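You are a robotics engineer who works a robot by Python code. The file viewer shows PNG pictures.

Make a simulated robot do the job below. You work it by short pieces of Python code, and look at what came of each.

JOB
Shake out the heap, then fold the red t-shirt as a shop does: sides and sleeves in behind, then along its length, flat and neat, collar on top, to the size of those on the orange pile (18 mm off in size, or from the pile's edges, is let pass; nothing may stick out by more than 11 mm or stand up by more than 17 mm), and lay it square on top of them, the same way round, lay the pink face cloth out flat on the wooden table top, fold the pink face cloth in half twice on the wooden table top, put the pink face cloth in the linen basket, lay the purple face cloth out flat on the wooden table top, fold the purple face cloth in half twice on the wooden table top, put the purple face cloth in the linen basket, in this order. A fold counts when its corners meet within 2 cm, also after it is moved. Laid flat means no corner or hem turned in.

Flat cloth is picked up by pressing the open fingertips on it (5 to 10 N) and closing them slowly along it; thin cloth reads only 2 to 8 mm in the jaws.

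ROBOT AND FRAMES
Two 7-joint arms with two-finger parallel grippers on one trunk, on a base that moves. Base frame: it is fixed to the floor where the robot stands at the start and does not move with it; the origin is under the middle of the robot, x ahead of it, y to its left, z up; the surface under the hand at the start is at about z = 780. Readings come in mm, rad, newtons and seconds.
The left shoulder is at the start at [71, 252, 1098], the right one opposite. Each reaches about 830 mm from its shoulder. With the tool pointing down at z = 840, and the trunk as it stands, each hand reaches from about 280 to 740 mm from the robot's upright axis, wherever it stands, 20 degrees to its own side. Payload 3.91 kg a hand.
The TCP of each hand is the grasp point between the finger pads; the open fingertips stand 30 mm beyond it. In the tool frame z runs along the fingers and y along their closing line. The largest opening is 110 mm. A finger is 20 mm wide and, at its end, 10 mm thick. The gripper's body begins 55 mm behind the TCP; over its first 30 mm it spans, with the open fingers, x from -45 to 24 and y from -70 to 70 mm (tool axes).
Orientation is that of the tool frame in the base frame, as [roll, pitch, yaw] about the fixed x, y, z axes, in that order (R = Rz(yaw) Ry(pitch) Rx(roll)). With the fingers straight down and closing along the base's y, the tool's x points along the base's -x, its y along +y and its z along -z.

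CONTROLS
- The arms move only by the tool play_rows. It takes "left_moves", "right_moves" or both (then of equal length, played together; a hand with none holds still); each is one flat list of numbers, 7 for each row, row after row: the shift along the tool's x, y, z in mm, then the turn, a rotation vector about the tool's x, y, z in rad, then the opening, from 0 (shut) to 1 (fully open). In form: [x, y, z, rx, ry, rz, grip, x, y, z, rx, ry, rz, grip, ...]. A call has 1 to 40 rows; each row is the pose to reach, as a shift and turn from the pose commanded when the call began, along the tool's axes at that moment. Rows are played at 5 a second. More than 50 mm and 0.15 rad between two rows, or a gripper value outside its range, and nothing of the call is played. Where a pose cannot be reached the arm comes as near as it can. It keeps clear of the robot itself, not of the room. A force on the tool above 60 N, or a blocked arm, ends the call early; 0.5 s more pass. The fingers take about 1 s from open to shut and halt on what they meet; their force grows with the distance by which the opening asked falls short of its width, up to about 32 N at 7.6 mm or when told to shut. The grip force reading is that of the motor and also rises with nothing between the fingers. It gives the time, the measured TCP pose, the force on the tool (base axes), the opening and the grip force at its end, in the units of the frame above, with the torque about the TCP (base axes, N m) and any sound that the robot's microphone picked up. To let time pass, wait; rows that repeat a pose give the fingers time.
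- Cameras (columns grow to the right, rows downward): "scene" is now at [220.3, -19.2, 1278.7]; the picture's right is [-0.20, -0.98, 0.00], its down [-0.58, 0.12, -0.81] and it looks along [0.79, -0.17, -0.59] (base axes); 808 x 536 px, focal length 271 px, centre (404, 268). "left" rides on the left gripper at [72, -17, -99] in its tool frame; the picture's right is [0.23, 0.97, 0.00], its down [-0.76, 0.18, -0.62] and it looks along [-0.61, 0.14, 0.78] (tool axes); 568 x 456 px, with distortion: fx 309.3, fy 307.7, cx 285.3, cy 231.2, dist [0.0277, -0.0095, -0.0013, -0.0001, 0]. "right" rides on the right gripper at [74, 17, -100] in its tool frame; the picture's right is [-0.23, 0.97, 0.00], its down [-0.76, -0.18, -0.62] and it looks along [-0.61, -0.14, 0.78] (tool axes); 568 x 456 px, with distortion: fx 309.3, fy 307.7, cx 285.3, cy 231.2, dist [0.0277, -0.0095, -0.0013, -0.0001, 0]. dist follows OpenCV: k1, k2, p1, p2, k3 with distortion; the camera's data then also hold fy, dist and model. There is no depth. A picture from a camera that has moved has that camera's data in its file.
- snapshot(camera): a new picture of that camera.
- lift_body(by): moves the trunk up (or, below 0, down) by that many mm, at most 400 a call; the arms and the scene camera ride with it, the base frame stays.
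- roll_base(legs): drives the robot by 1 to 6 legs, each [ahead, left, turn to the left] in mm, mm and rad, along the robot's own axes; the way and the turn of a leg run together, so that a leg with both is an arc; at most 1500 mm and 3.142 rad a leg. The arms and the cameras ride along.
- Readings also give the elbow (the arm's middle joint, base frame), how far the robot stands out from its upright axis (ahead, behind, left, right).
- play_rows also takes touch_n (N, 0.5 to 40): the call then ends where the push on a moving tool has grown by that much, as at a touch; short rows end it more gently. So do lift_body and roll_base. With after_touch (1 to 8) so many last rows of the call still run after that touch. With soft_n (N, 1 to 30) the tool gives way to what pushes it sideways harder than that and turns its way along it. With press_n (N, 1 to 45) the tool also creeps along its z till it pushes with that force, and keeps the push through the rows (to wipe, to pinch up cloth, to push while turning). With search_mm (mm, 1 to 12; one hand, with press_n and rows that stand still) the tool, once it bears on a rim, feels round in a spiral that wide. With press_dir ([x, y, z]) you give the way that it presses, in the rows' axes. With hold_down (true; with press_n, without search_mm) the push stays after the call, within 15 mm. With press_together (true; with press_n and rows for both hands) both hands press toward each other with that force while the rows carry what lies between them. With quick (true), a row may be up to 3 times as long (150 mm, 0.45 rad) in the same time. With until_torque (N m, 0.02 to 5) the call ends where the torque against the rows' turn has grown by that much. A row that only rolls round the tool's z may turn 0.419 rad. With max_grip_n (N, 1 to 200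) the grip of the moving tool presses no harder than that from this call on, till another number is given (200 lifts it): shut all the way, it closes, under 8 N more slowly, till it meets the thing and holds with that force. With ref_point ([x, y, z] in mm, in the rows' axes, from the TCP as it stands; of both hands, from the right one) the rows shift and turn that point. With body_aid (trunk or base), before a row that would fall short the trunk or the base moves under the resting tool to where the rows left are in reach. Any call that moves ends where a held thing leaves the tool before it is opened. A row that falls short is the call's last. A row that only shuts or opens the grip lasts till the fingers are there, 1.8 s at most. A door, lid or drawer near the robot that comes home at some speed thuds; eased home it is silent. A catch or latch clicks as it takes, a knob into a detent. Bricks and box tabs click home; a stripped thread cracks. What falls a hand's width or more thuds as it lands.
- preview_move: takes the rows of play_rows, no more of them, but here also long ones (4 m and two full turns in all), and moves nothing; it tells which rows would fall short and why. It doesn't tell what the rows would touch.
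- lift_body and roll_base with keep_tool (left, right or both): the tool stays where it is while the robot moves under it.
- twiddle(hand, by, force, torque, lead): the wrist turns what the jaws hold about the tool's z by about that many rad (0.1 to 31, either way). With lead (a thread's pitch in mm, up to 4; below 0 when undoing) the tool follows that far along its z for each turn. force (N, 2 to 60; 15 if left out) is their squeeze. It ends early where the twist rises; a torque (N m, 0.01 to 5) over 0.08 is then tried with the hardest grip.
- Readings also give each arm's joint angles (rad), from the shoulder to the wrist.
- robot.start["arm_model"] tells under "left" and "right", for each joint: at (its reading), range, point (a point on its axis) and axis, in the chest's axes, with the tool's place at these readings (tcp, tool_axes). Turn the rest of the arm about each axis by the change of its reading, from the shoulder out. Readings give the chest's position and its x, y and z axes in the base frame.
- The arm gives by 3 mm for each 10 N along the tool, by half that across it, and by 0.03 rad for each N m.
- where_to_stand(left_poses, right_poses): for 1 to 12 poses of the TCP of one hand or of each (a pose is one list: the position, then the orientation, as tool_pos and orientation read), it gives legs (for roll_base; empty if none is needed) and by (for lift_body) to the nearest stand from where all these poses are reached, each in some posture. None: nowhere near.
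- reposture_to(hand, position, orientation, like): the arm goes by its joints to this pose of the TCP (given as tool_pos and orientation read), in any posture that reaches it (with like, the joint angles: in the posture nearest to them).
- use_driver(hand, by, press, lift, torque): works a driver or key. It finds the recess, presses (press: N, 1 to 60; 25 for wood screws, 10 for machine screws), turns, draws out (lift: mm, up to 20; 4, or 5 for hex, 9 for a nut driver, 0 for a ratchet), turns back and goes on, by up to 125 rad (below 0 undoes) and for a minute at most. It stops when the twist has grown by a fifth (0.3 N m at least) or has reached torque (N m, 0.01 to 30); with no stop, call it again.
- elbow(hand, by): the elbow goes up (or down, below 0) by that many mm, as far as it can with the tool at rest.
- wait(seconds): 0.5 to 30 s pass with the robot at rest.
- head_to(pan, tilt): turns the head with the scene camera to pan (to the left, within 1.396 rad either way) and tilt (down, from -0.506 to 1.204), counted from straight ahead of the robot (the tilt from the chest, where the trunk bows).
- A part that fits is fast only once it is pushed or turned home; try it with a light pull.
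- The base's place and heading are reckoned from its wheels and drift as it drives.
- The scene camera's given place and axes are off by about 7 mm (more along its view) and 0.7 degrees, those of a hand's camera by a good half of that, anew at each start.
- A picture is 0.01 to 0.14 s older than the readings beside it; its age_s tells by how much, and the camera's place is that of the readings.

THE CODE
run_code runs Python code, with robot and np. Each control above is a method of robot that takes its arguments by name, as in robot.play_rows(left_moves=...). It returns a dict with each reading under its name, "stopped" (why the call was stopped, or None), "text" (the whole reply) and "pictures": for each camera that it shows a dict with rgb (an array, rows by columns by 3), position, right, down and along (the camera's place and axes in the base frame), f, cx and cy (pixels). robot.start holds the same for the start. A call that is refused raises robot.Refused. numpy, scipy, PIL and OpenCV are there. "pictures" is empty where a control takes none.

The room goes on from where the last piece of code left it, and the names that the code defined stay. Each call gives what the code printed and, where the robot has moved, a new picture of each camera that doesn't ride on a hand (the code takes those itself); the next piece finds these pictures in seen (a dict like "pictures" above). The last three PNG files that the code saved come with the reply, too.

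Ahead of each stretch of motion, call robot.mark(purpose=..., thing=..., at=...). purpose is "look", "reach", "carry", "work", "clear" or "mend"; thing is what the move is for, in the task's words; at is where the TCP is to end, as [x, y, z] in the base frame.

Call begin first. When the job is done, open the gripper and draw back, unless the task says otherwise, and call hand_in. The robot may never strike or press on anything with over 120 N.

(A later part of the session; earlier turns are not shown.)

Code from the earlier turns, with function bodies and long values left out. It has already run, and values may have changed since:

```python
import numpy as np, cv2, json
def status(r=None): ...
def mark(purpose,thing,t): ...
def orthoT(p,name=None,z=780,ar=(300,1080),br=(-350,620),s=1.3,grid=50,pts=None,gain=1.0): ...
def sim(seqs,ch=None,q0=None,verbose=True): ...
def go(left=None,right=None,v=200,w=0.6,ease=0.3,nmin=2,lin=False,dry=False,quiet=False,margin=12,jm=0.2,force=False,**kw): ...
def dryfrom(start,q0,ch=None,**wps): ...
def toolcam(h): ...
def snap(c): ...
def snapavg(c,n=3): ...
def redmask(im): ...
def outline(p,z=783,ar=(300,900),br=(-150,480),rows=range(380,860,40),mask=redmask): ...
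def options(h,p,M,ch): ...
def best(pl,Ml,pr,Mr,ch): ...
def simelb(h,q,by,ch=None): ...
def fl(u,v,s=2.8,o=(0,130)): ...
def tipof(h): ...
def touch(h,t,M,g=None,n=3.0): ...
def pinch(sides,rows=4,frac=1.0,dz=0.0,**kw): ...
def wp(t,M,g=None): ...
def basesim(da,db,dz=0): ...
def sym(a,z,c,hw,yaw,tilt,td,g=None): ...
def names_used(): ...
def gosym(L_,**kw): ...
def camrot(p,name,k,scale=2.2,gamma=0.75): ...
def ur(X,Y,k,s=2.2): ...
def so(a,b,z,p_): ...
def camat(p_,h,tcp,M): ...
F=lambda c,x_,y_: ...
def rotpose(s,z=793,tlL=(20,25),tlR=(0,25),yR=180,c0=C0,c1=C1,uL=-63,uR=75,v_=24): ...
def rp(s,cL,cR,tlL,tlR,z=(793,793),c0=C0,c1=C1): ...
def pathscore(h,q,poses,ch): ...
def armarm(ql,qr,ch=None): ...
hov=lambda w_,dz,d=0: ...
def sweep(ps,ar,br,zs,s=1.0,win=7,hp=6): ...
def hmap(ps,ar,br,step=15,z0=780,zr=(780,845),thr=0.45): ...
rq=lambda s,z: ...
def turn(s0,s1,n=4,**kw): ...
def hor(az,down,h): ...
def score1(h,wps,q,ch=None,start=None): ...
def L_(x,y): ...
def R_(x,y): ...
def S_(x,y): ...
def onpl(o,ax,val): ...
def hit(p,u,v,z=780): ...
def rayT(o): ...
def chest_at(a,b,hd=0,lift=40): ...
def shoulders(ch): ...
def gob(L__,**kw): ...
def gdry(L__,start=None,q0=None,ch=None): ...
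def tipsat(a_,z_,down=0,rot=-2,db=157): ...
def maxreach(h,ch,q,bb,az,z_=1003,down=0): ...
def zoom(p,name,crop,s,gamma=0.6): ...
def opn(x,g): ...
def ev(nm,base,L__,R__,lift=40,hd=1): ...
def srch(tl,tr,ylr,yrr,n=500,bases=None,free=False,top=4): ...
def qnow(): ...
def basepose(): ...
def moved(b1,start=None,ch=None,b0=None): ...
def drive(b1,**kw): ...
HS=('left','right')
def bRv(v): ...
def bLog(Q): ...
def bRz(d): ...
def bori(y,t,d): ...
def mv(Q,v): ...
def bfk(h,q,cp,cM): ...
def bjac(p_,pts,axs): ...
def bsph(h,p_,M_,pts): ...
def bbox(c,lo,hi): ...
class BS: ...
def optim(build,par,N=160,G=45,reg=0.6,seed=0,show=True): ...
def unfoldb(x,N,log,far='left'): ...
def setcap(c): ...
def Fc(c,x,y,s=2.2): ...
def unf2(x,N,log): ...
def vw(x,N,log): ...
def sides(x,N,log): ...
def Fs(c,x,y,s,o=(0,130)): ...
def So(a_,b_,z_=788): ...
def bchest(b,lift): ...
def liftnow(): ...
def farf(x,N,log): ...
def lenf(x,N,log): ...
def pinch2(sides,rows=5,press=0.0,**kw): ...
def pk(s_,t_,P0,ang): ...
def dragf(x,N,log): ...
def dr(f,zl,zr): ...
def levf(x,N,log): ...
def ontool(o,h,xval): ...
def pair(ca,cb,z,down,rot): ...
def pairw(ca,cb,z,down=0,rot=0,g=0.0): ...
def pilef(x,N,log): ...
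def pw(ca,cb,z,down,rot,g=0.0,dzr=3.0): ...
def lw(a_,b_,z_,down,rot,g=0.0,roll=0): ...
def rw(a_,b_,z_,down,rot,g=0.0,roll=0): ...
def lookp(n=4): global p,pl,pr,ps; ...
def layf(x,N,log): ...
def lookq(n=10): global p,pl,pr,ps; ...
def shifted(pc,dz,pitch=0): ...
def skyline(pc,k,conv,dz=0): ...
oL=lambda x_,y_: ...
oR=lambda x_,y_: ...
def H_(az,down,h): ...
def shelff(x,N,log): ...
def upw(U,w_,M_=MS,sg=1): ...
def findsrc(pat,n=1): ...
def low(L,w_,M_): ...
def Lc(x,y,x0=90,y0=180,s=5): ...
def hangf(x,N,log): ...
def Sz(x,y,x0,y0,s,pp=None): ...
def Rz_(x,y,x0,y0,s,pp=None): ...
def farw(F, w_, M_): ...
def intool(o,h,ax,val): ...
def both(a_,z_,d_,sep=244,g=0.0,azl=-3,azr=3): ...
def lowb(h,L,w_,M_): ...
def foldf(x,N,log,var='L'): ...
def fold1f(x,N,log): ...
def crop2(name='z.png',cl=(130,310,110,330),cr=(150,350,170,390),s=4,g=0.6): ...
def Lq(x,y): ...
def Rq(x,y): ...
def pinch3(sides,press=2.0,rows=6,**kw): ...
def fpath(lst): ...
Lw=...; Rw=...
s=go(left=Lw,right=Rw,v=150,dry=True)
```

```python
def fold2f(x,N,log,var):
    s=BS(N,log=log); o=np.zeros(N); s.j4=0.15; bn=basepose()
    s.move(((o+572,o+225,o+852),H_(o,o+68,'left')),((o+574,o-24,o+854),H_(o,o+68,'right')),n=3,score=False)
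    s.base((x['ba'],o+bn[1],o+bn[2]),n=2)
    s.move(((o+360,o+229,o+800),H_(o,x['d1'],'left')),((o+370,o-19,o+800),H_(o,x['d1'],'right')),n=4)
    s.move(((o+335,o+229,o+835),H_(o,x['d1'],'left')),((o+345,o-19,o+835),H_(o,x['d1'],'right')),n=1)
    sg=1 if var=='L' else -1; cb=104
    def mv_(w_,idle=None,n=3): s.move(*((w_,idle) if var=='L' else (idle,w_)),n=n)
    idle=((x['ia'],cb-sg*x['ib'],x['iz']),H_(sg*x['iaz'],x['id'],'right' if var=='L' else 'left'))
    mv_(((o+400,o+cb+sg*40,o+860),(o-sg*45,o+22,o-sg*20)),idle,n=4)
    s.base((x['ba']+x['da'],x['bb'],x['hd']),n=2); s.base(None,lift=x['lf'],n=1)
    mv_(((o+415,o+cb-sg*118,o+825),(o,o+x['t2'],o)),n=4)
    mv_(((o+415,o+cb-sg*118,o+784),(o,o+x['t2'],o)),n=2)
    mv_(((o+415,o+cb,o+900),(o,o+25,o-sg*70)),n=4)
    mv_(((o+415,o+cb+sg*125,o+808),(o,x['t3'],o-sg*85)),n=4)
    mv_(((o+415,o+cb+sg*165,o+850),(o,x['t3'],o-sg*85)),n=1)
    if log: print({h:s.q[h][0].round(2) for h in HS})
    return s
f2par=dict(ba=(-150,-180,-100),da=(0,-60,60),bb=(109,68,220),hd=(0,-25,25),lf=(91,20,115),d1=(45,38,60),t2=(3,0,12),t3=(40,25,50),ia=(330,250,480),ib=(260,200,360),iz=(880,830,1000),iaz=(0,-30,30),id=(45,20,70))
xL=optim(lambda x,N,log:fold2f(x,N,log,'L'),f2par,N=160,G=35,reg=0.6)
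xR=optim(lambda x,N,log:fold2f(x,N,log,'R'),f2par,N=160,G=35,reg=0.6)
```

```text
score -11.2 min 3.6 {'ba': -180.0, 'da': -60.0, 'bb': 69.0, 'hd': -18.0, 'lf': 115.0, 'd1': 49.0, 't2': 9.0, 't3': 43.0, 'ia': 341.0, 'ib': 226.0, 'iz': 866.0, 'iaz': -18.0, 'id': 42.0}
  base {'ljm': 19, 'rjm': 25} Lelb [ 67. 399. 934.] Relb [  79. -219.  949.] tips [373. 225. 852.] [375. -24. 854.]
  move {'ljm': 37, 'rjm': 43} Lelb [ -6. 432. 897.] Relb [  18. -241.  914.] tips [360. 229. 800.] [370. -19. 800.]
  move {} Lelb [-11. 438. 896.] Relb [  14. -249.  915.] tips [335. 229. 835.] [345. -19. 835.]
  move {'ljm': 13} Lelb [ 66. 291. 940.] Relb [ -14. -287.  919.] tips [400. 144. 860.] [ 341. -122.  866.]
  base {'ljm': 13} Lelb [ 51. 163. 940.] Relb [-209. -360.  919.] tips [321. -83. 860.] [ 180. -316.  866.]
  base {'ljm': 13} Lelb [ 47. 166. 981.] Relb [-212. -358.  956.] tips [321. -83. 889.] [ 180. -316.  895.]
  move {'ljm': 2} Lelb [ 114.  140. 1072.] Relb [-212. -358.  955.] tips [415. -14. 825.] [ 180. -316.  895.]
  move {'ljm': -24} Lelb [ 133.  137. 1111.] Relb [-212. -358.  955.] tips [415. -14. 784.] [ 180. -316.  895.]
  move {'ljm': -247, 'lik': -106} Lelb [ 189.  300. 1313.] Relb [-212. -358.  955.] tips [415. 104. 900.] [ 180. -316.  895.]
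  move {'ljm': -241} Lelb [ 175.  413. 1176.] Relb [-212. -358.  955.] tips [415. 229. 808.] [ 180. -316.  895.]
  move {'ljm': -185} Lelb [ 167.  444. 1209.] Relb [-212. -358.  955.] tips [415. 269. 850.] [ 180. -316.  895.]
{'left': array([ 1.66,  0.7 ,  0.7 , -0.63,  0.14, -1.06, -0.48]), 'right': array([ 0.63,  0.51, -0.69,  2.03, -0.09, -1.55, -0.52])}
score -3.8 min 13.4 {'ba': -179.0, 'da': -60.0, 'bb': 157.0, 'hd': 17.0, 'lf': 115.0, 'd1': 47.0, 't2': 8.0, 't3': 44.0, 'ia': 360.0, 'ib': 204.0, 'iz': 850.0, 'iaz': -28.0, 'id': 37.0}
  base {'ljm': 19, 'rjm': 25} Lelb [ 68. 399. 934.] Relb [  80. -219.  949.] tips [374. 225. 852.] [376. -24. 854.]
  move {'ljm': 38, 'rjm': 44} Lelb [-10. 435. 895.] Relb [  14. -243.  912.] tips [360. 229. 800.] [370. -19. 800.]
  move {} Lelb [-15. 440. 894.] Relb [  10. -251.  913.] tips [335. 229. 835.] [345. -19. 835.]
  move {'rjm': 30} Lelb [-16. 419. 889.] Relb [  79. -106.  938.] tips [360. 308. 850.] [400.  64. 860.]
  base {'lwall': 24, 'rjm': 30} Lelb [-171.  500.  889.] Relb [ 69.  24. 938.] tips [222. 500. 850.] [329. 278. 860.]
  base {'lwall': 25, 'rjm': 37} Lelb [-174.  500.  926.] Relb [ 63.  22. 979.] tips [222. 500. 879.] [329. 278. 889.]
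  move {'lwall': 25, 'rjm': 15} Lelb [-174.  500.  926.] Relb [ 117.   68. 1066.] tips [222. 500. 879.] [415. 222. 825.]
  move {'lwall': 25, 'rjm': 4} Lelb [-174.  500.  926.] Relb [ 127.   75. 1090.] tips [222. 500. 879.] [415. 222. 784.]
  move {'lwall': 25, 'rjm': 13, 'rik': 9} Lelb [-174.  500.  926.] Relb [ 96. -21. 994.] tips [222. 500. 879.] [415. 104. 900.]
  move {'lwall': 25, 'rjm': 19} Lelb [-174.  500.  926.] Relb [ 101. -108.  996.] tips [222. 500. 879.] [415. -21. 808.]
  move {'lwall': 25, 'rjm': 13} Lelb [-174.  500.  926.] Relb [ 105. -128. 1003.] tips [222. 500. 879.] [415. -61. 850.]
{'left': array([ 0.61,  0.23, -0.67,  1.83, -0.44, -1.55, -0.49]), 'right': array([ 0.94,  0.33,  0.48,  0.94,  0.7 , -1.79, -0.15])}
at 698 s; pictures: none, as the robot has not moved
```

```python
def fold2f(x,N,log,var):
    s=BS(N,log=log); o=np.zeros(N); s.j4=0.15; bn=basepose()
    s.move(((o+572,o+225,o+852),H_(o,o+64,'left')),((o+574,o-24,o+854),H_(o,o+64,'right')),n=3,score=False)
    s.base((x['ba'],o+bn[1],o+bn[2]),n=2)
    s.move(((o+360,o+229,o+800),H_(o,x['d1'],'left')),((o+370,o-19,o+800),H_(o,x['d1'],'right')),n=4)
    s.move(((o+335,o+229,o+835),H_(o,x['d1'],'left')),((o+345,o-19,o+835),H_(o,x['d1'],'right')),n=1)
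    sg=1 if var=='L' else -1; cb=104; hw='left' if var=='L' else 'right'
    def mv_(w_,idle=None,n=3):
        s.move(*((w_,idle) if var=='L' else (idle,w_)),n=n)
        if log: print('    q',s.q[hw][0].round(2))
    idle=((x['ia'],cb-sg*x['ib'],x['iz']),H_(sg*x['iaz'],x['id'],'right' if var=='L' else 'left'))
    s.base((x['ba']+x['da'],x['bb'],x['hd']),n=2); s.base(None,lift=x['lf'],n=1)
    s.swv(*((x['sw'],0) if var=='L' else (0,x['sw'])),n=3)
    mv_(((o+400,o+cb+sg*20,o+860),(o-sg*45,o+22,o-sg*20)),idle,n=4)
    mv_(((o+415,o+cb-sg*118,o+825),(o,o+x['t2'],o)),n=4)
    mv_(((o+415,o+cb-sg*118,o+784),(o,o+x['t2'],o)),n=2)
    mv_(((o+415,o+cb,o+900),(o,o+25,o-sg*70)),n=5)
    mv_(((o+415,o+cb+sg*125,o+808),(o,x['t3'],o-sg*85)),n=4)
    mv_(((o+415,o+cb+sg*165,o+850),(o,x['t3'],o-sg*85)),n=1)
    return s
f2par=dict(ba=(-150,-180,-100),da=(0,-60,60),bb=(109,68,220),hd=(0,-25,25),lf=(91,20,115),d1=(45,38,60),t2=(3,0,10),t3=(40,25,50),ia=(330,250,480),ib=(260,200,360),iz=(880,830,1000),iaz=(0,-30,30),id=(45,20,70),sw=(0,-1.5,1.5))
xL=optim(lambda x,N,log:fold2f(x,N,log,'L'),f2par,N=160,G=35,reg=0.6)
xR=optim(lambda x,N,log:fold2f(x,N,log,'R'),f2par,N=160,G=35,reg=0.6)
```

```text
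score 26.0 min 29.3 {'ba': -154.0, 'da': -4.0, 'bb': 89.0, 'hd': -13.0, 'lf': 99.0, 'd1': 46.0, 't2': 3.0, 't3': 40.0, 'ia': 333.0, 'ib': 257.0, 'iz': 881.0, 'iaz': 0.0, 'id': 45.0, 'sw': 1.12}
  base {'ljm': 29, 'rjm': 35} Lelb [ 84. 405. 928.] Relb [  97. -225.  944.] tips [399. 225. 852.] [401. -24. 854.]
  move {} Lelb [ -4. 443. 890.] Relb [  22. -252.  907.] tips [360. 229. 800.] [370. -19. 800.]
  move {} Lelb [ -9. 448. 889.] Relb [  18. -259.  908.] tips [335. 229. 835.] [345. -19. 835.]
  base {} Lelb [ 63. 384. 889.] Relb [ -77. -309.  908.] tips [345.  91. 835.] [ 297. -153.  835.]
  base {} Lelb [ 61. 385. 905.] Relb [ -79. -309.  925.] tips [345.  91. 848.] [ 297. -153.  848.]
  swivel {} Lelb [ 184.  435. 1014.] Relb [ -79. -309.  925.] tips [345.  91. 848.] [ 297. -153.  848.]
  move {} Lelb [ 181.  419. 1002.] Relb [ -55. -337.  950.] tips [400. 124. 860.] [ 333. -153.  881.]
    q [ 1.06  0.52 -0.91  1.79  0.64 -1.56  0.34]
  move {'ljm': 32} Lelb [ 199.  217. 1034.] Relb [ -55. -337.  950.] tips [415. -14. 825.] [ 333. -153.  881.]
    q [ 1.27 -0.08 -0.81  0.91  0.56 -1.65  0.9 ]
  move {'ljm': 29} Lelb [ 192.  209. 1029.] Relb [ -55. -337.  950.] tips [415. -14. 784.] [ 333. -153.  881.]
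    q [ 1.24 -0.1  -0.83  0.79  0.54 -1.54  0.87]
  move {'ljm': 40} Lelb [171. 380. 978.] Relb [ -55. -337.  950.] tips [415. 104. 900.] [ 333. -153.  881.]
    q [ 0.98  0.37 -0.5   1.64  0.84 -1.65  0.84]
  move {} Lelb [108. 459. 955.] Relb [ -55. -337.  950.] tips [415. 229. 808.] [ 333. -153.  881.]
    q [ 0.71  0.55 -0.23  1.43  1.23 -1.42  0.35]
  move {'lwall': 39} Lelb [107. 486. 971.] Relb [ -55. -337.  950.] tips [415. 269. 850.] [ 333. -153.  881.]
    q [ 0.71  0.64 -0.16  1.49  1.31 -1.5   0.37]
score 26.0 min 29.3 {'ba': -155.0, 'da': -9.0, 'bb': 106.0, 'hd': 14.0, 'lf': 97.0, 'd1': 46.0, 't2': 3.0, 't3': 39.0, 'ia': 344.0, 'ib': 244.0, 'iz': 884.0, 'iaz': -11.0, 'id': 46.0, 'sw': 1.06}
  base {'ljm': 29, 'rjm': 35} Lelb [ 83. 405. 928.] Relb [  96. -225.  944.] tips [398. 225. 852.] [400. -24. 854.]
  move {} Lelb [ -4. 443. 890.] Relb [  21. -252.  907.] tips [360. 229. 800.] [370. -19. 800.]
  move {} Lelb [ -9. 448. 889.] Relb [  18. -259.  908.] tips [335. 229. 835.] [345. -19. 835.]
  base {} Lelb [-101.  469.  889.] Relb [  90. -212.  908.] tips [285. 336. 835.] [352.  98. 835.]
  base {} Lelb [-102.  469.  903.] Relb [  88. -212.  922.] tips [285. 336. 846.] [352.  98. 846.]
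  swivel {} Lelb [-102.  469.  903.] Relb [ 195. -245. 1031.] tips [285. 336. 846.] [352.  98. 846.]
  move {} Lelb [-48. 470. 924.] Relb [ 195. -221. 1018.] tips [344. 348. 884.] [400.  84. 860.]
    q [ 1.15  0.55 -1.01  1.77  0.69 -1.52  0.41]
  move {'rjm': 36} Lelb [-48. 470. 924.] Relb [ 205.  -15. 1046.] tips [344. 348. 884.] [415. 222. 825.]
    q [ 1.33 -0.07 -0.9   0.86  0.66 -1.61  0.93]
  move {'rjm': 29} Lelb [-48. 470. 924.] Relb [ 197.   -4. 1041.] tips [344. 348. 884.] [415. 222. 784.]
    q [ 1.31 -0.1  -0.92  0.73  0.64 -1.49  0.89]
  move {} Lelb [-48. 470. 924.] Relb [ 183. -193.  993.] tips [344. 348. 884.] [415. 104. 900.]
    q [ 1.05  0.43 -0.61  1.63  0.91 -1.58  0.91]
  move {} Lelb [-48. 470. 924.] Relb [ 117. -276.  969.] tips [344. 348. 884.] [415. -21. 808.]
    q [ 0.75  0.63 -0.36  1.44  1.3  -1.33  0.41]
  move {} Lelb [-48. 470. 924.] Relb [ 115. -305.  987.] tips [344. 348. 884.] [415. -61. 850.]
    q [ 0.75  0.72 -0.29  1.51  1.38 -1.41  0.43]
at 698 s; pictures: none, as the robot has not moved
```

```python
mark('work','pink face cloth',(348,229,833))
Lw,Rw=fpath([(586,840,74,225,-1,1,-25,1),(568,856,62,225,0,3,-24,0)])
go(left=Lw,right=Rw,v=120,quiet=True,jm=0.15)
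b0=basepose(); drive((-150,b0[1]-(b0[0]+150)*np.radians(b0[2]),b0[2]))
print(tipof('left'),tipof('right'))
p=snapavg('scene',1); pr=snapavg('right',1); pl=snapavg('left',1)
camrot(pl,'l.png',1,2.2,0.75); camrot(pr,'r.png',-1,2.2,0.75)
```

```text
left joints allow a turn about the tool's z of: [3.316, -1.571]|right joints allow a turn about the tool's z of: [2.094, -3.316]|stops so far: 6
t 701.8 stopped None
  left [382.4 226.7 883.2] z [ 0.47 -0.   -0.88] y [0.88 0.   0.47] w 2.5 gf 31.4 F [ 0.1 -1.   0.2] elb [ 82. 412. 923.] q [ 0.88  0.2  -0.64  1.8   0.19 -1.7  -0.91]
  right [387.5 -21.6 884.3] z [ 0.47  0.01 -0.88] y [-0.88 -0.   -0.47] w 3.0 gf 32.2 F [ 0.1  0.3 -0.1] elb [  96. -228.  940.] q [ 0.94  0.32 -0.71  1.82  0.31 -1.67 -0.82]
base [-152.96  109.9 ] 0.008 [560.0, 280.0, 370.0, 410.0] chest [-122.91  109.85 1201.8 ] [ 0.94  0.01 -0.35] [-452.0, 62.0]
pose [-153.   109.9    0.4]
[396.58 226.65 856.75] [401.65 -21.35 857.85]
at 702 s; pictures: scene, l.png, r.png
```

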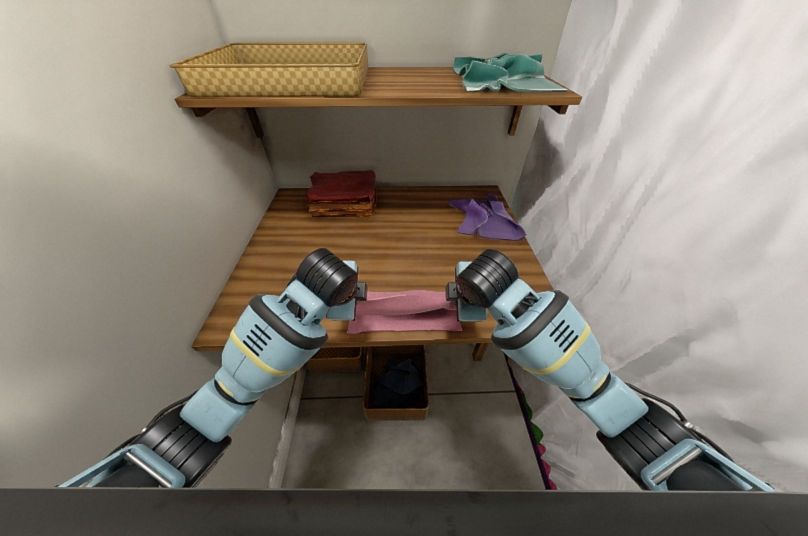

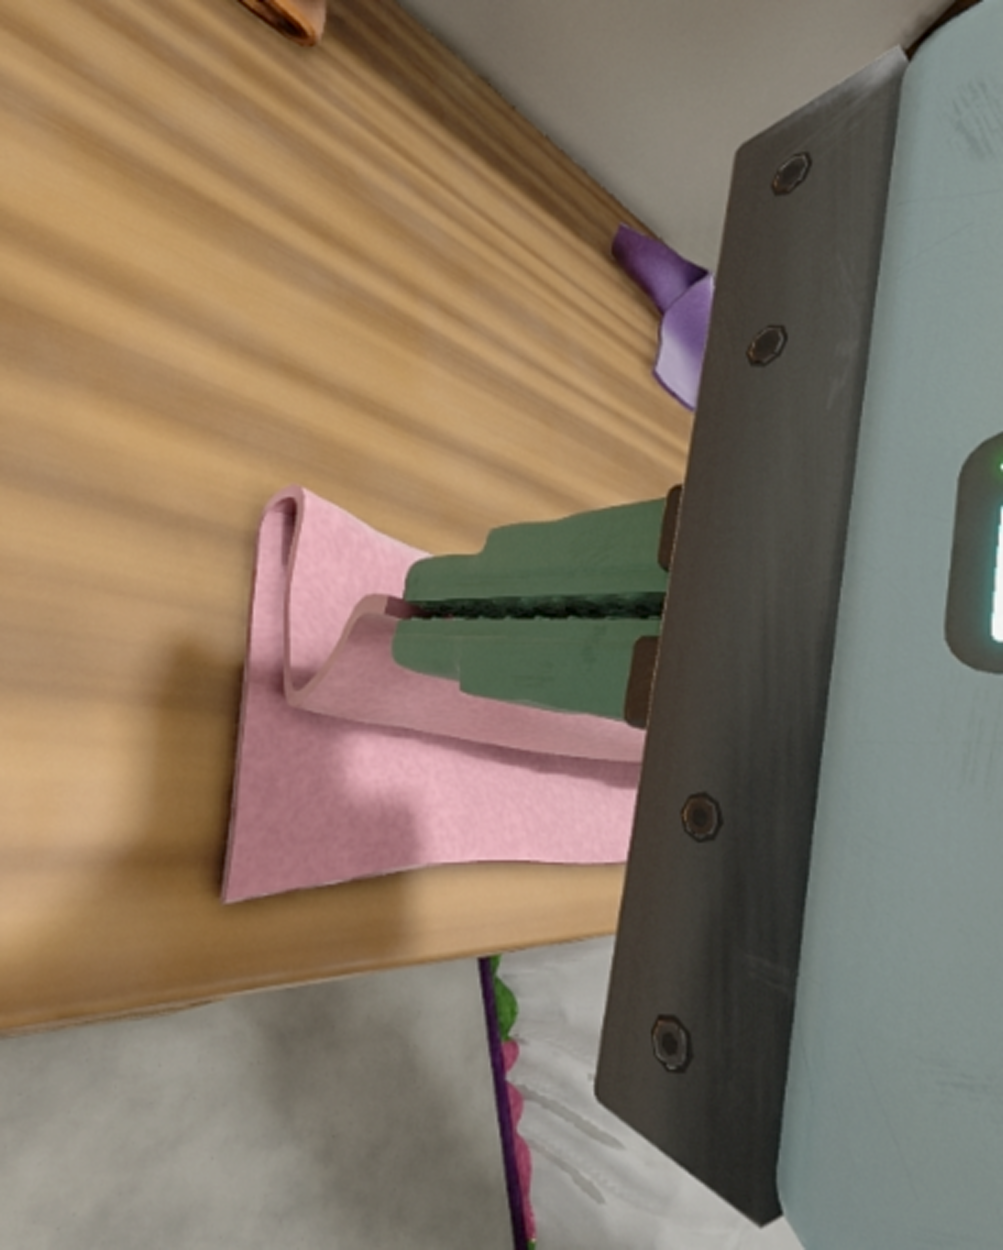

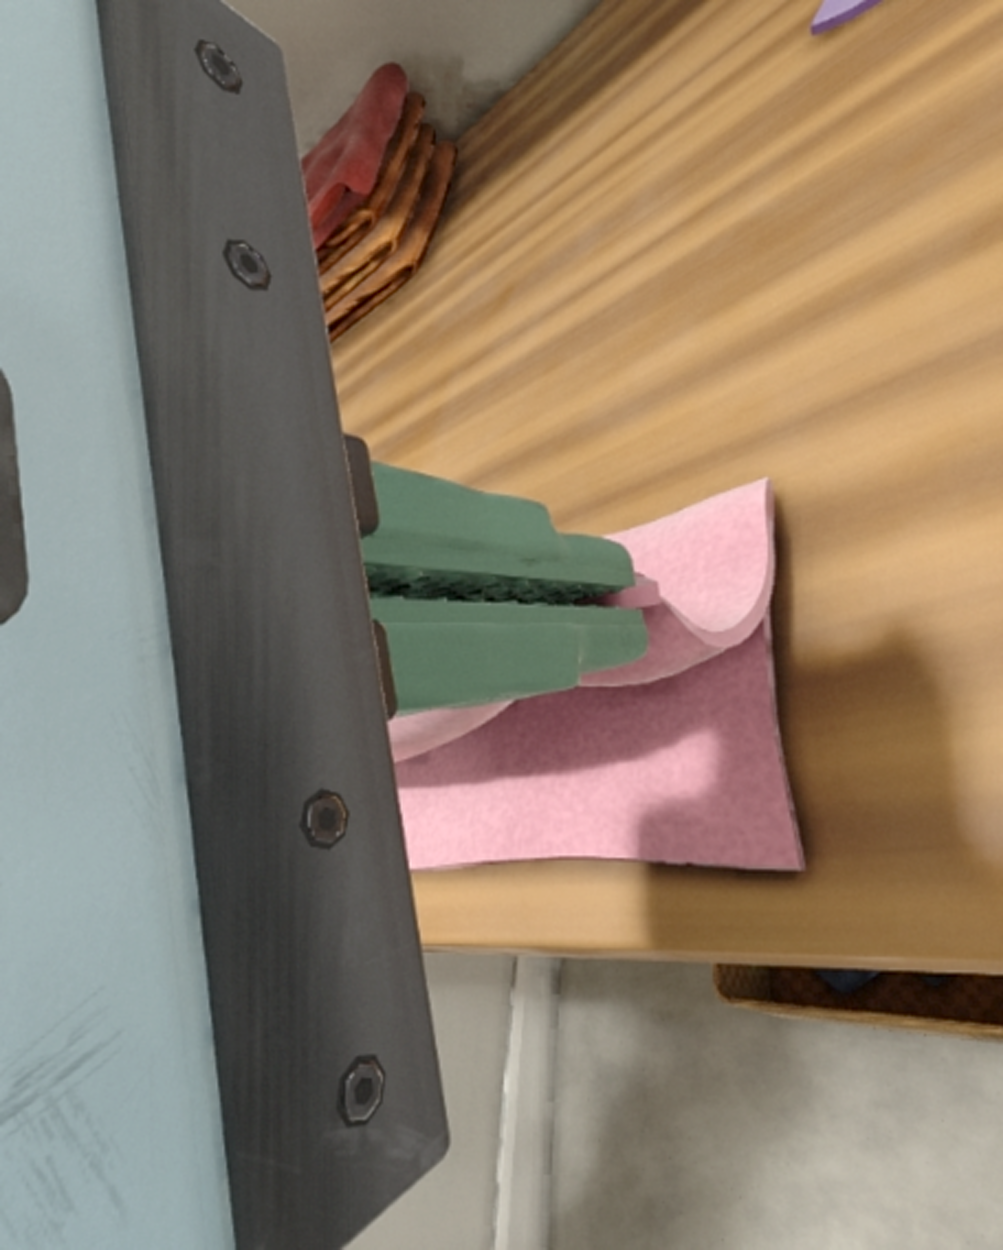

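```python
NL=onpl(L_(228,899),2,784); NR=onpl(R_(801,867),2,785); print(NL,NR)
print('held',[ontool(L_(388,606),'left',x_) for x_ in (10,14)],[ontool(R_(657,593),'right',x_) for x_ in (12,16)])
print('finger refs',ontool(L_(395,621),'left',10),ontool(R_(645,611),'right',10))
print('fold',onpl(L_(262,520),2,784),onpl(R_(772,500),2,785))
p=snapavg('scene',3); orthoT(p,'o.png',z=784,ar=(300,600),br=(-120,340),s=2.2)
```

```text
[349.5 240.5 784. ] [367.5 -36.7 785. ]
held [array([10. , -0.8, 28.7]), array([14. , -1.9, 20.9])] [array([12. , -2.7, 39.5]), array([16. , -1.3, 30.5])]
finger refs [10.  -4.1 24.2] [10.   0.8 36.1]
fold [469.8 237.9 784. ] [481.8 -36.5 785. ]
at 702 s; pictures: o.png
```

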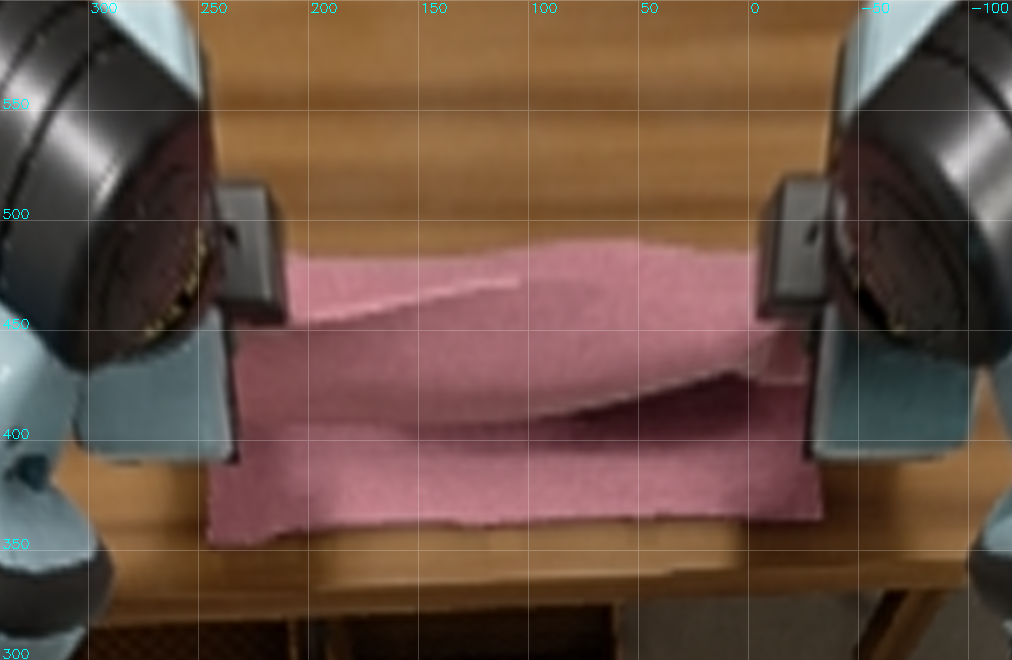

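```python
mark('work','pink face cloth',(415,227,903))
go(left=[wp((433,227,878),hor(0,56,'left'),0.0)],right=[wp((441,-21,879),hor(0,56,'right'),0.0)],v=70,quiet=True)
p=snapavg('scene',1); pr=snapavg('right',1); pl=snapavg('left',1)
camrot(pl,'l.png',1,2.2,0.75); camrot(pr,'r.png',-1,2.2,0.75);orthoT(p,'o.png',z=784,ar=(300,600),br=(-120,340),s=2.2);None
```

```text
left joints allow a turn about the tool's z of: [3.316, -1.571]|right joints allow a turn about the tool's z of: [2.094, -3.316]|stops so far: 6
at 704 s; pictures: scene, l.png, r.png, o.png
```

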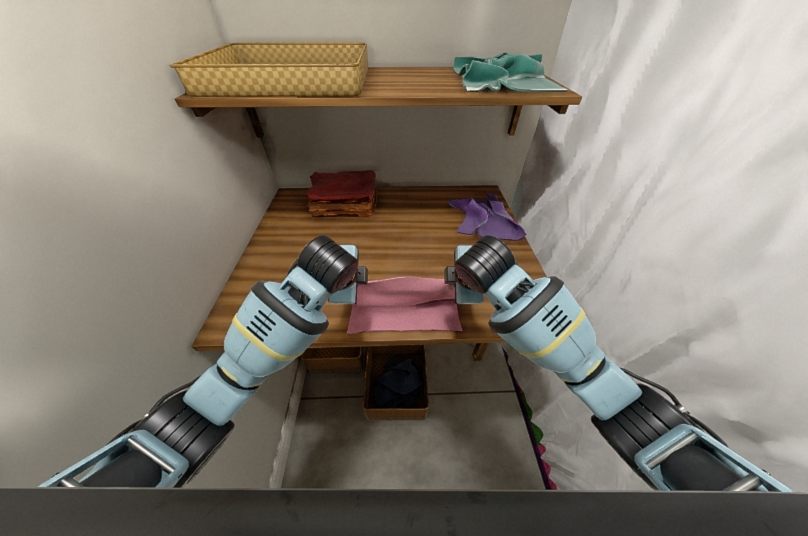

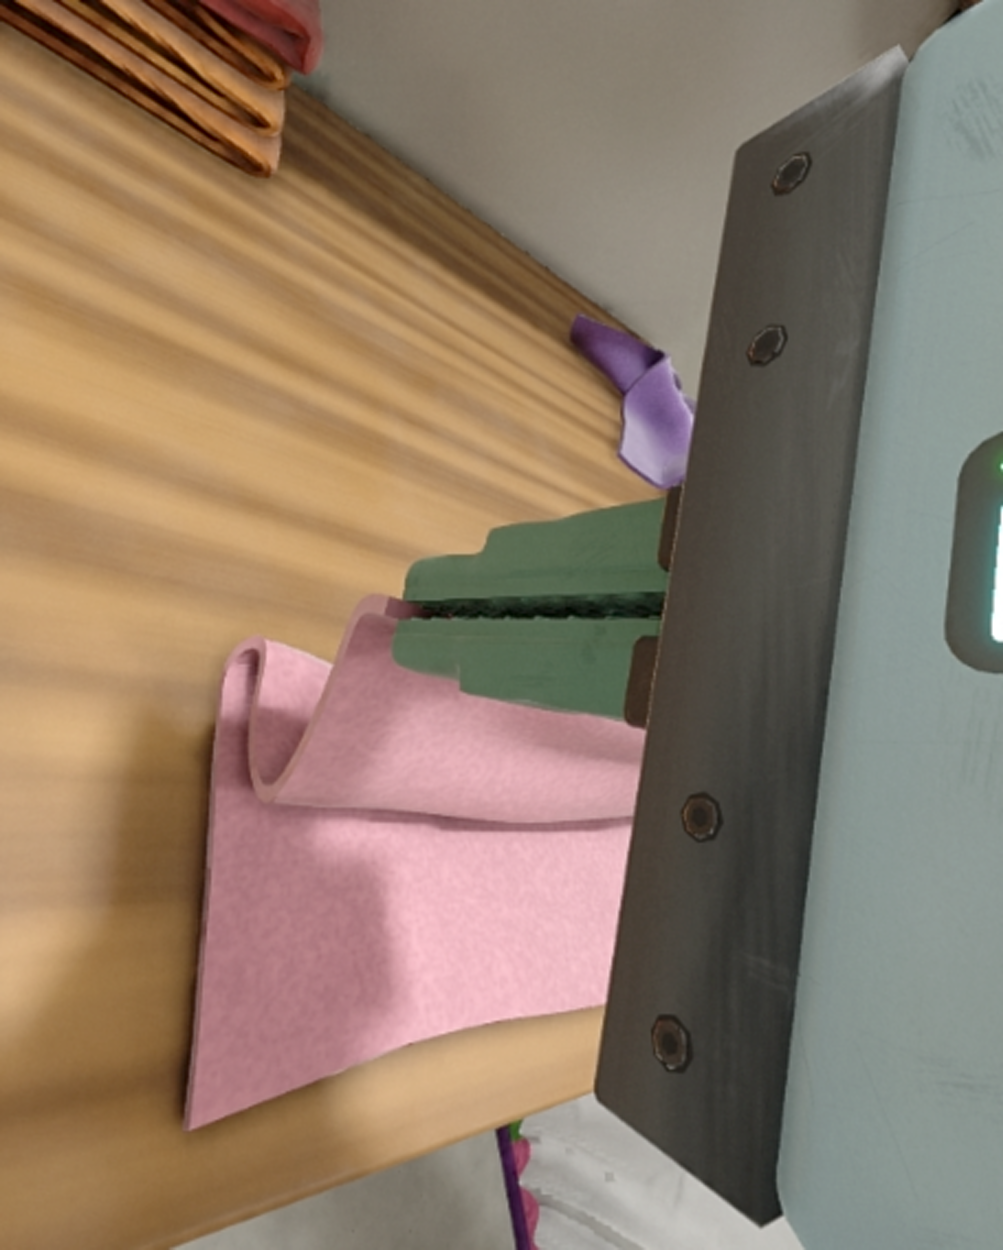

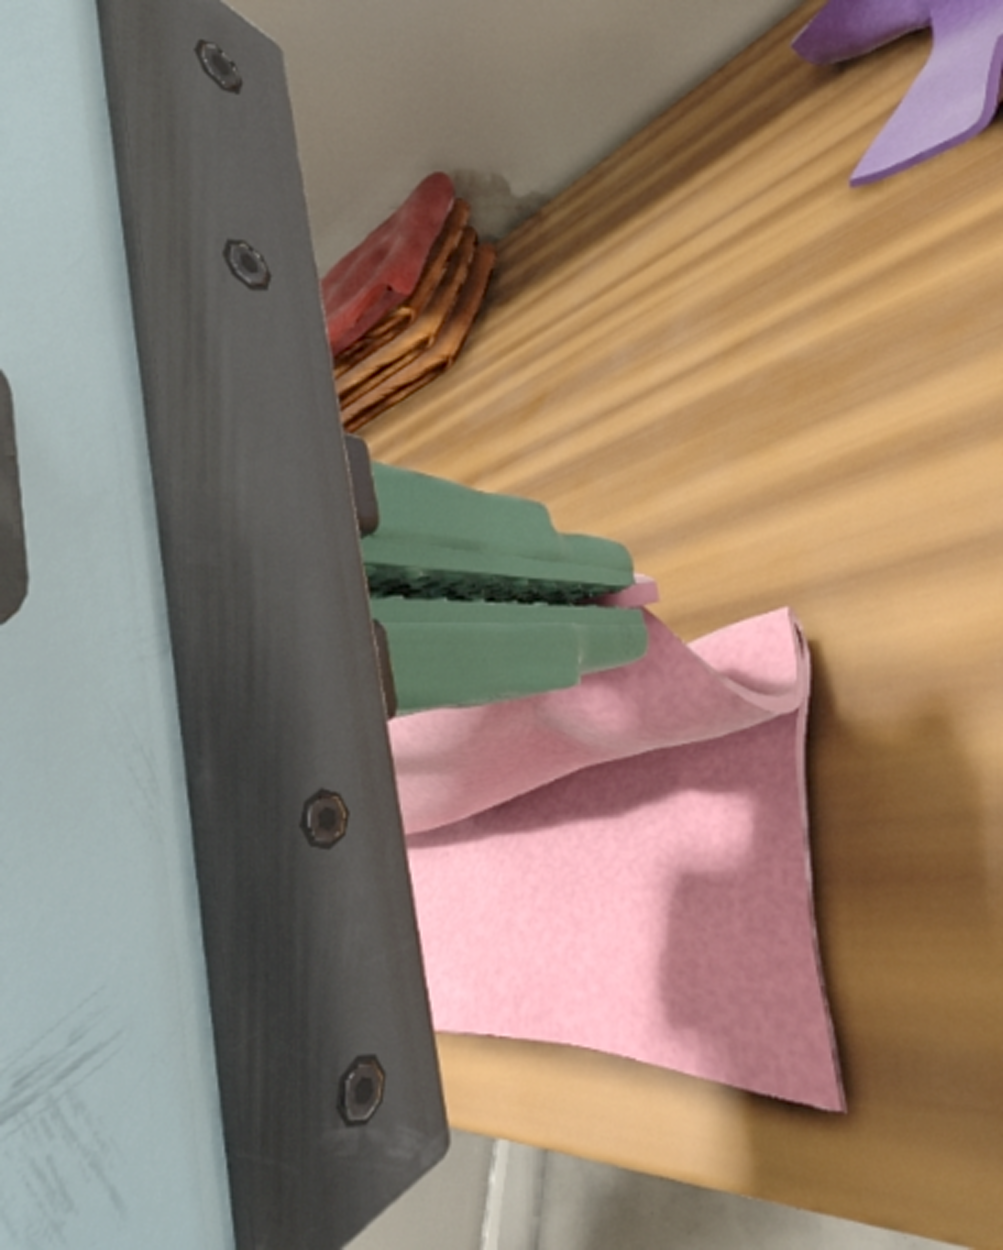

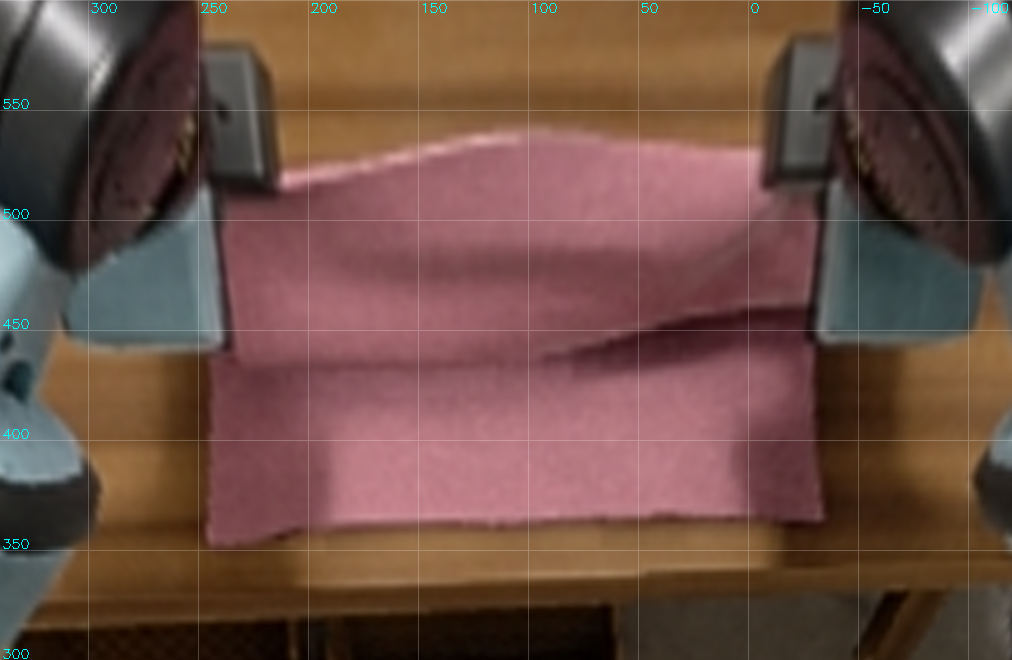

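```python
pts=[(190,1128),(205,900),(216,720),(226,665),(247,645),(261,652),(252,720),(255,770),(268,795),(300,745),(328,680),(352,618),(372,603),(388,605)]
for b_ in (236,240):
    X=np.array([onpl(L_(*q_),1,b_) for q_ in pts]); print(b_,X[:,[0,2]].round().tolist(),np.cumsum(np.linalg.norm(np.diff(X,axis=0),axis=1)).round())
print(onpl(L_(192,1127),2,784),onpl(L_(207,900),2,784),onpl(L_(218,720),2,784),onpl(L_(226,665),2,786))
print(onpl(R_(844,1109),2,785),onpl(R_(804,720),2,785),onpl(R_(806,650),2,788),[onpl(R_(792,610),2,z_) for z_ in (795,805)])
```

```text
236 [[350.0, 770.0], [402.0, 771.0], [458.0, 772.0], [476.0, 779.0], [473.0, 797.0], [463.0, 808.0], [443.0, 802.0], [426.0, 805.0], [415.0, 814.0], [420.0, 833.0], [430.0, 849.0], [439.0, 862.0], [438.0, 872.0], [432.0, 878.0]] [ 52. 109. 128. 146. 161. 182. 199. 213. 233. 251. 268. 277. 285.]
240 [[349.0, 782.0], [398.0, 783.0], [452.0, 784.0], [468.0, 791.0], [465.0, 808.0], [456.0, 818.0], [437.0, 812.0], [421.0, 815.0], [411.0, 823.0], [416.0, 841.0], [425.0, 856.0], [434.0, 869.0], [432.0, 878.0], [427.0, 884.0]] [ 49. 103. 120. 138. 152. 171. 187. 201. 219. 237. 252. 261. 269.]
[349.  240.3 784. ] [398.  239.9 784. ] [451.8 239.4 784. ] [471.1 238.4 786. ]
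[368.6 -36.3 785. ] [463.8 -33.4 785. ] [486.4 -36.1 788. ] [array([497.5, -34.9, 795. ]), array([489.5, -38.2, 805. ])]
at 704 s; pictures: none, as the robot has not moved
```

```python
mark('work','pink face cloth',(339,226,818))
Lw=[wp((400,227,842),hor(0,49,'left'),0.0),wp((373,226.5,813),hor(0,43,'left'),0.0),wp((362,226.5,798),hor(0,42,'left'),0.0)]
Rw=[wp((409,-21,843),hor(0,49,'right'),0.0),wp((382,-20.5,814),hor(0,43,'right'),0.0),wp((371,-20.5,799),hor(0,42,'right'),0.0)]
go(left=Lw,right=Rw,v=90,quiet=True); status()
p=snapavg('scene',1); pr=snapavg('right',2); pl=snapavg('left',2)
camrot(pl,'l.png',1,2.2,0.75); camrot(pr,'r.png',-1,2.2,0.75);orthoT(p,'o.png',z=788,ar=(300,600),br=(-120,340),s=2.2);None
```

```text
left joints allow a turn about the tool's z of: [3.84, -1.396]|right joints allow a turn about the tool's z of: [1.745, -3.84]|stops so far: 6
t 706.2 stopped None
  left [339.9 226.2 818.2] z [ 0.74 -0.   -0.67] y [0.67 0.   0.74] w 2.5 gf 32.1 F [ 1.4 -2.4  2.6] elb [ -9. 448. 887.] q [ 0.6   0.32 -0.78  1.92 -0.21 -1.28 -0.71]
  right [349.3 -19.9 819.1] z [ 0.74  0.   -0.67] y [-0.67 -0.   -0.74] w 3.0 gf 32.2 F [ 0.2  0.6 -0.3] elb [  15. -257.  904.] q [ 0.67  0.42 -0.84  1.92 -0.14 -1.29 -0.61]
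at 706 s; pictures: scene, l.png, r.png, o.png
```

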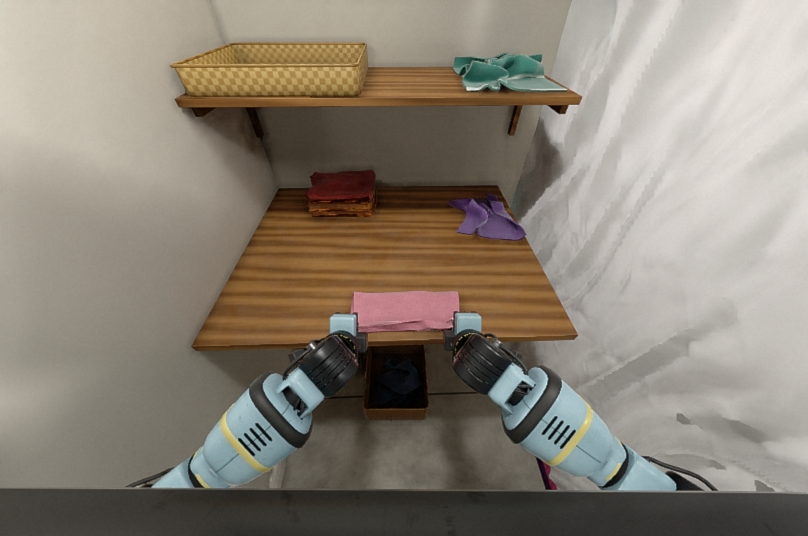

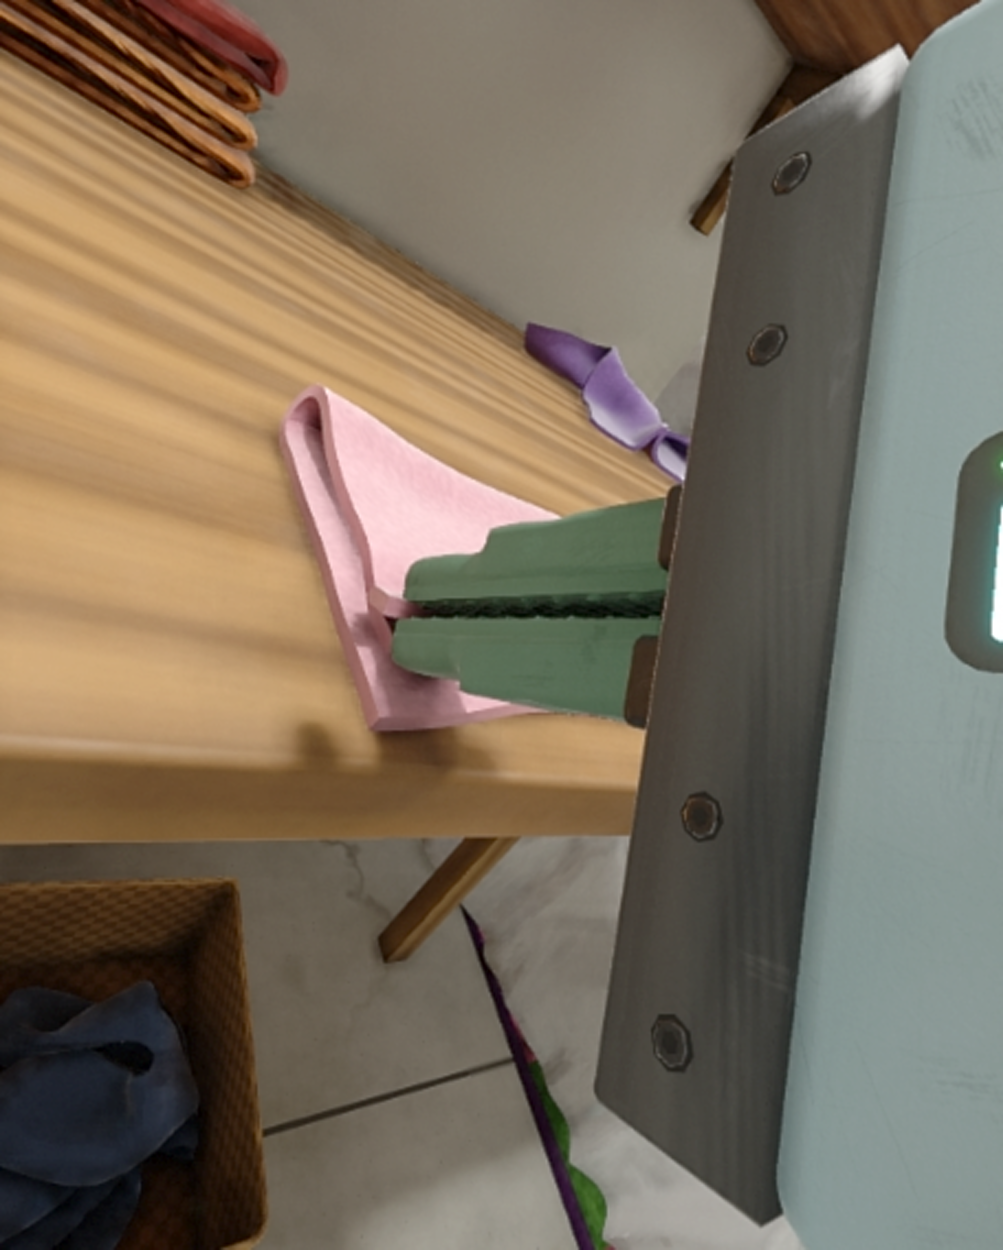

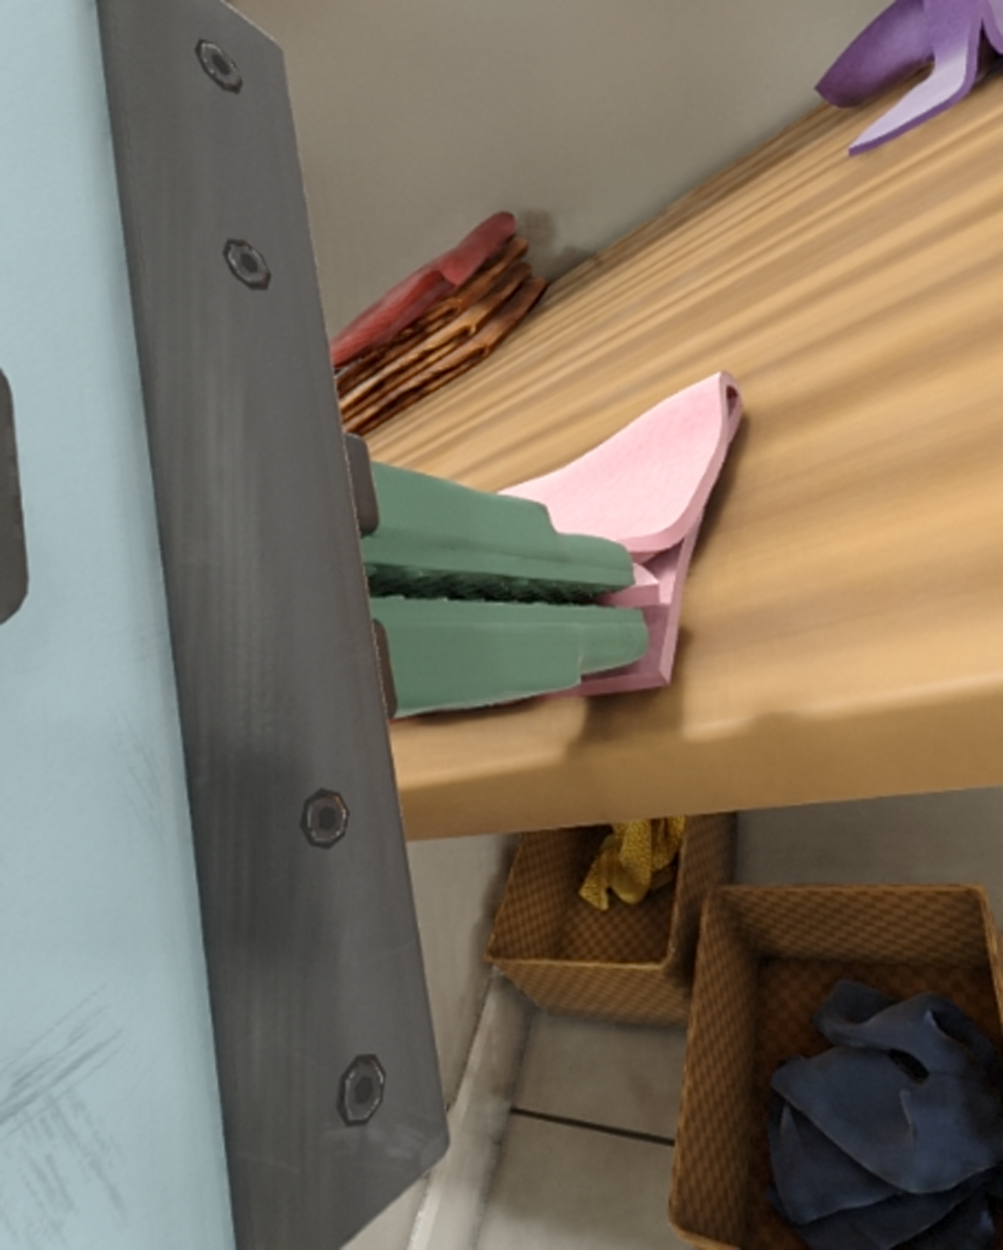

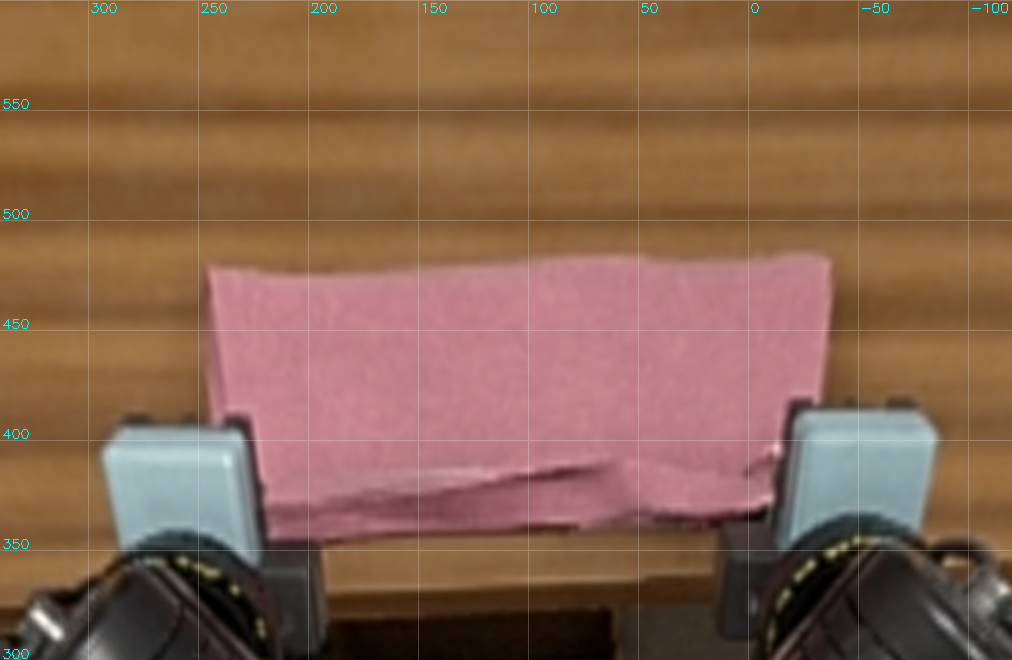

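```python
print('L low corner',onpl(L_(378,716),2,784),'fold',onpl(L_(288,440),2,784),onpl(L_(283,425),1,240),onpl(L_(318,388),1,240))
print('R low corner',onpl(R_(662,675),2,788),onpl(R_(662,675),1,-35),'fold',onpl(R_(742,415),1,-35),onpl(R_(725,373),1,-35))
print('held L',onpl(L_(388,606),1,240.3),'held R',onpl(R_(657,593),1,-36))
p=snapavg('scene',4); zoom(p,'s.png',(330,270,490,350),8,0.9)
im=np.rot90(pr['rgb'],-1); zoom(dict(rgb=im),'z.png',(220,160,360,330),7,1.2)
```

```text
L low corner [340.5 235.3 784. ] fold [458.4 239.9 784. ] [469.7 240.  783.5] [454.1 240.  805.3]
R low corner [361.  -33.7 788. ] [358.9 -35.  789.8] fold [486.  -35.  782.1] [488.4 -35.  796.3]
held L [352.6 240.3 803.3] held R [372.6 -36.  799.4]
at 706 s; pictures: s.png, z.png
```

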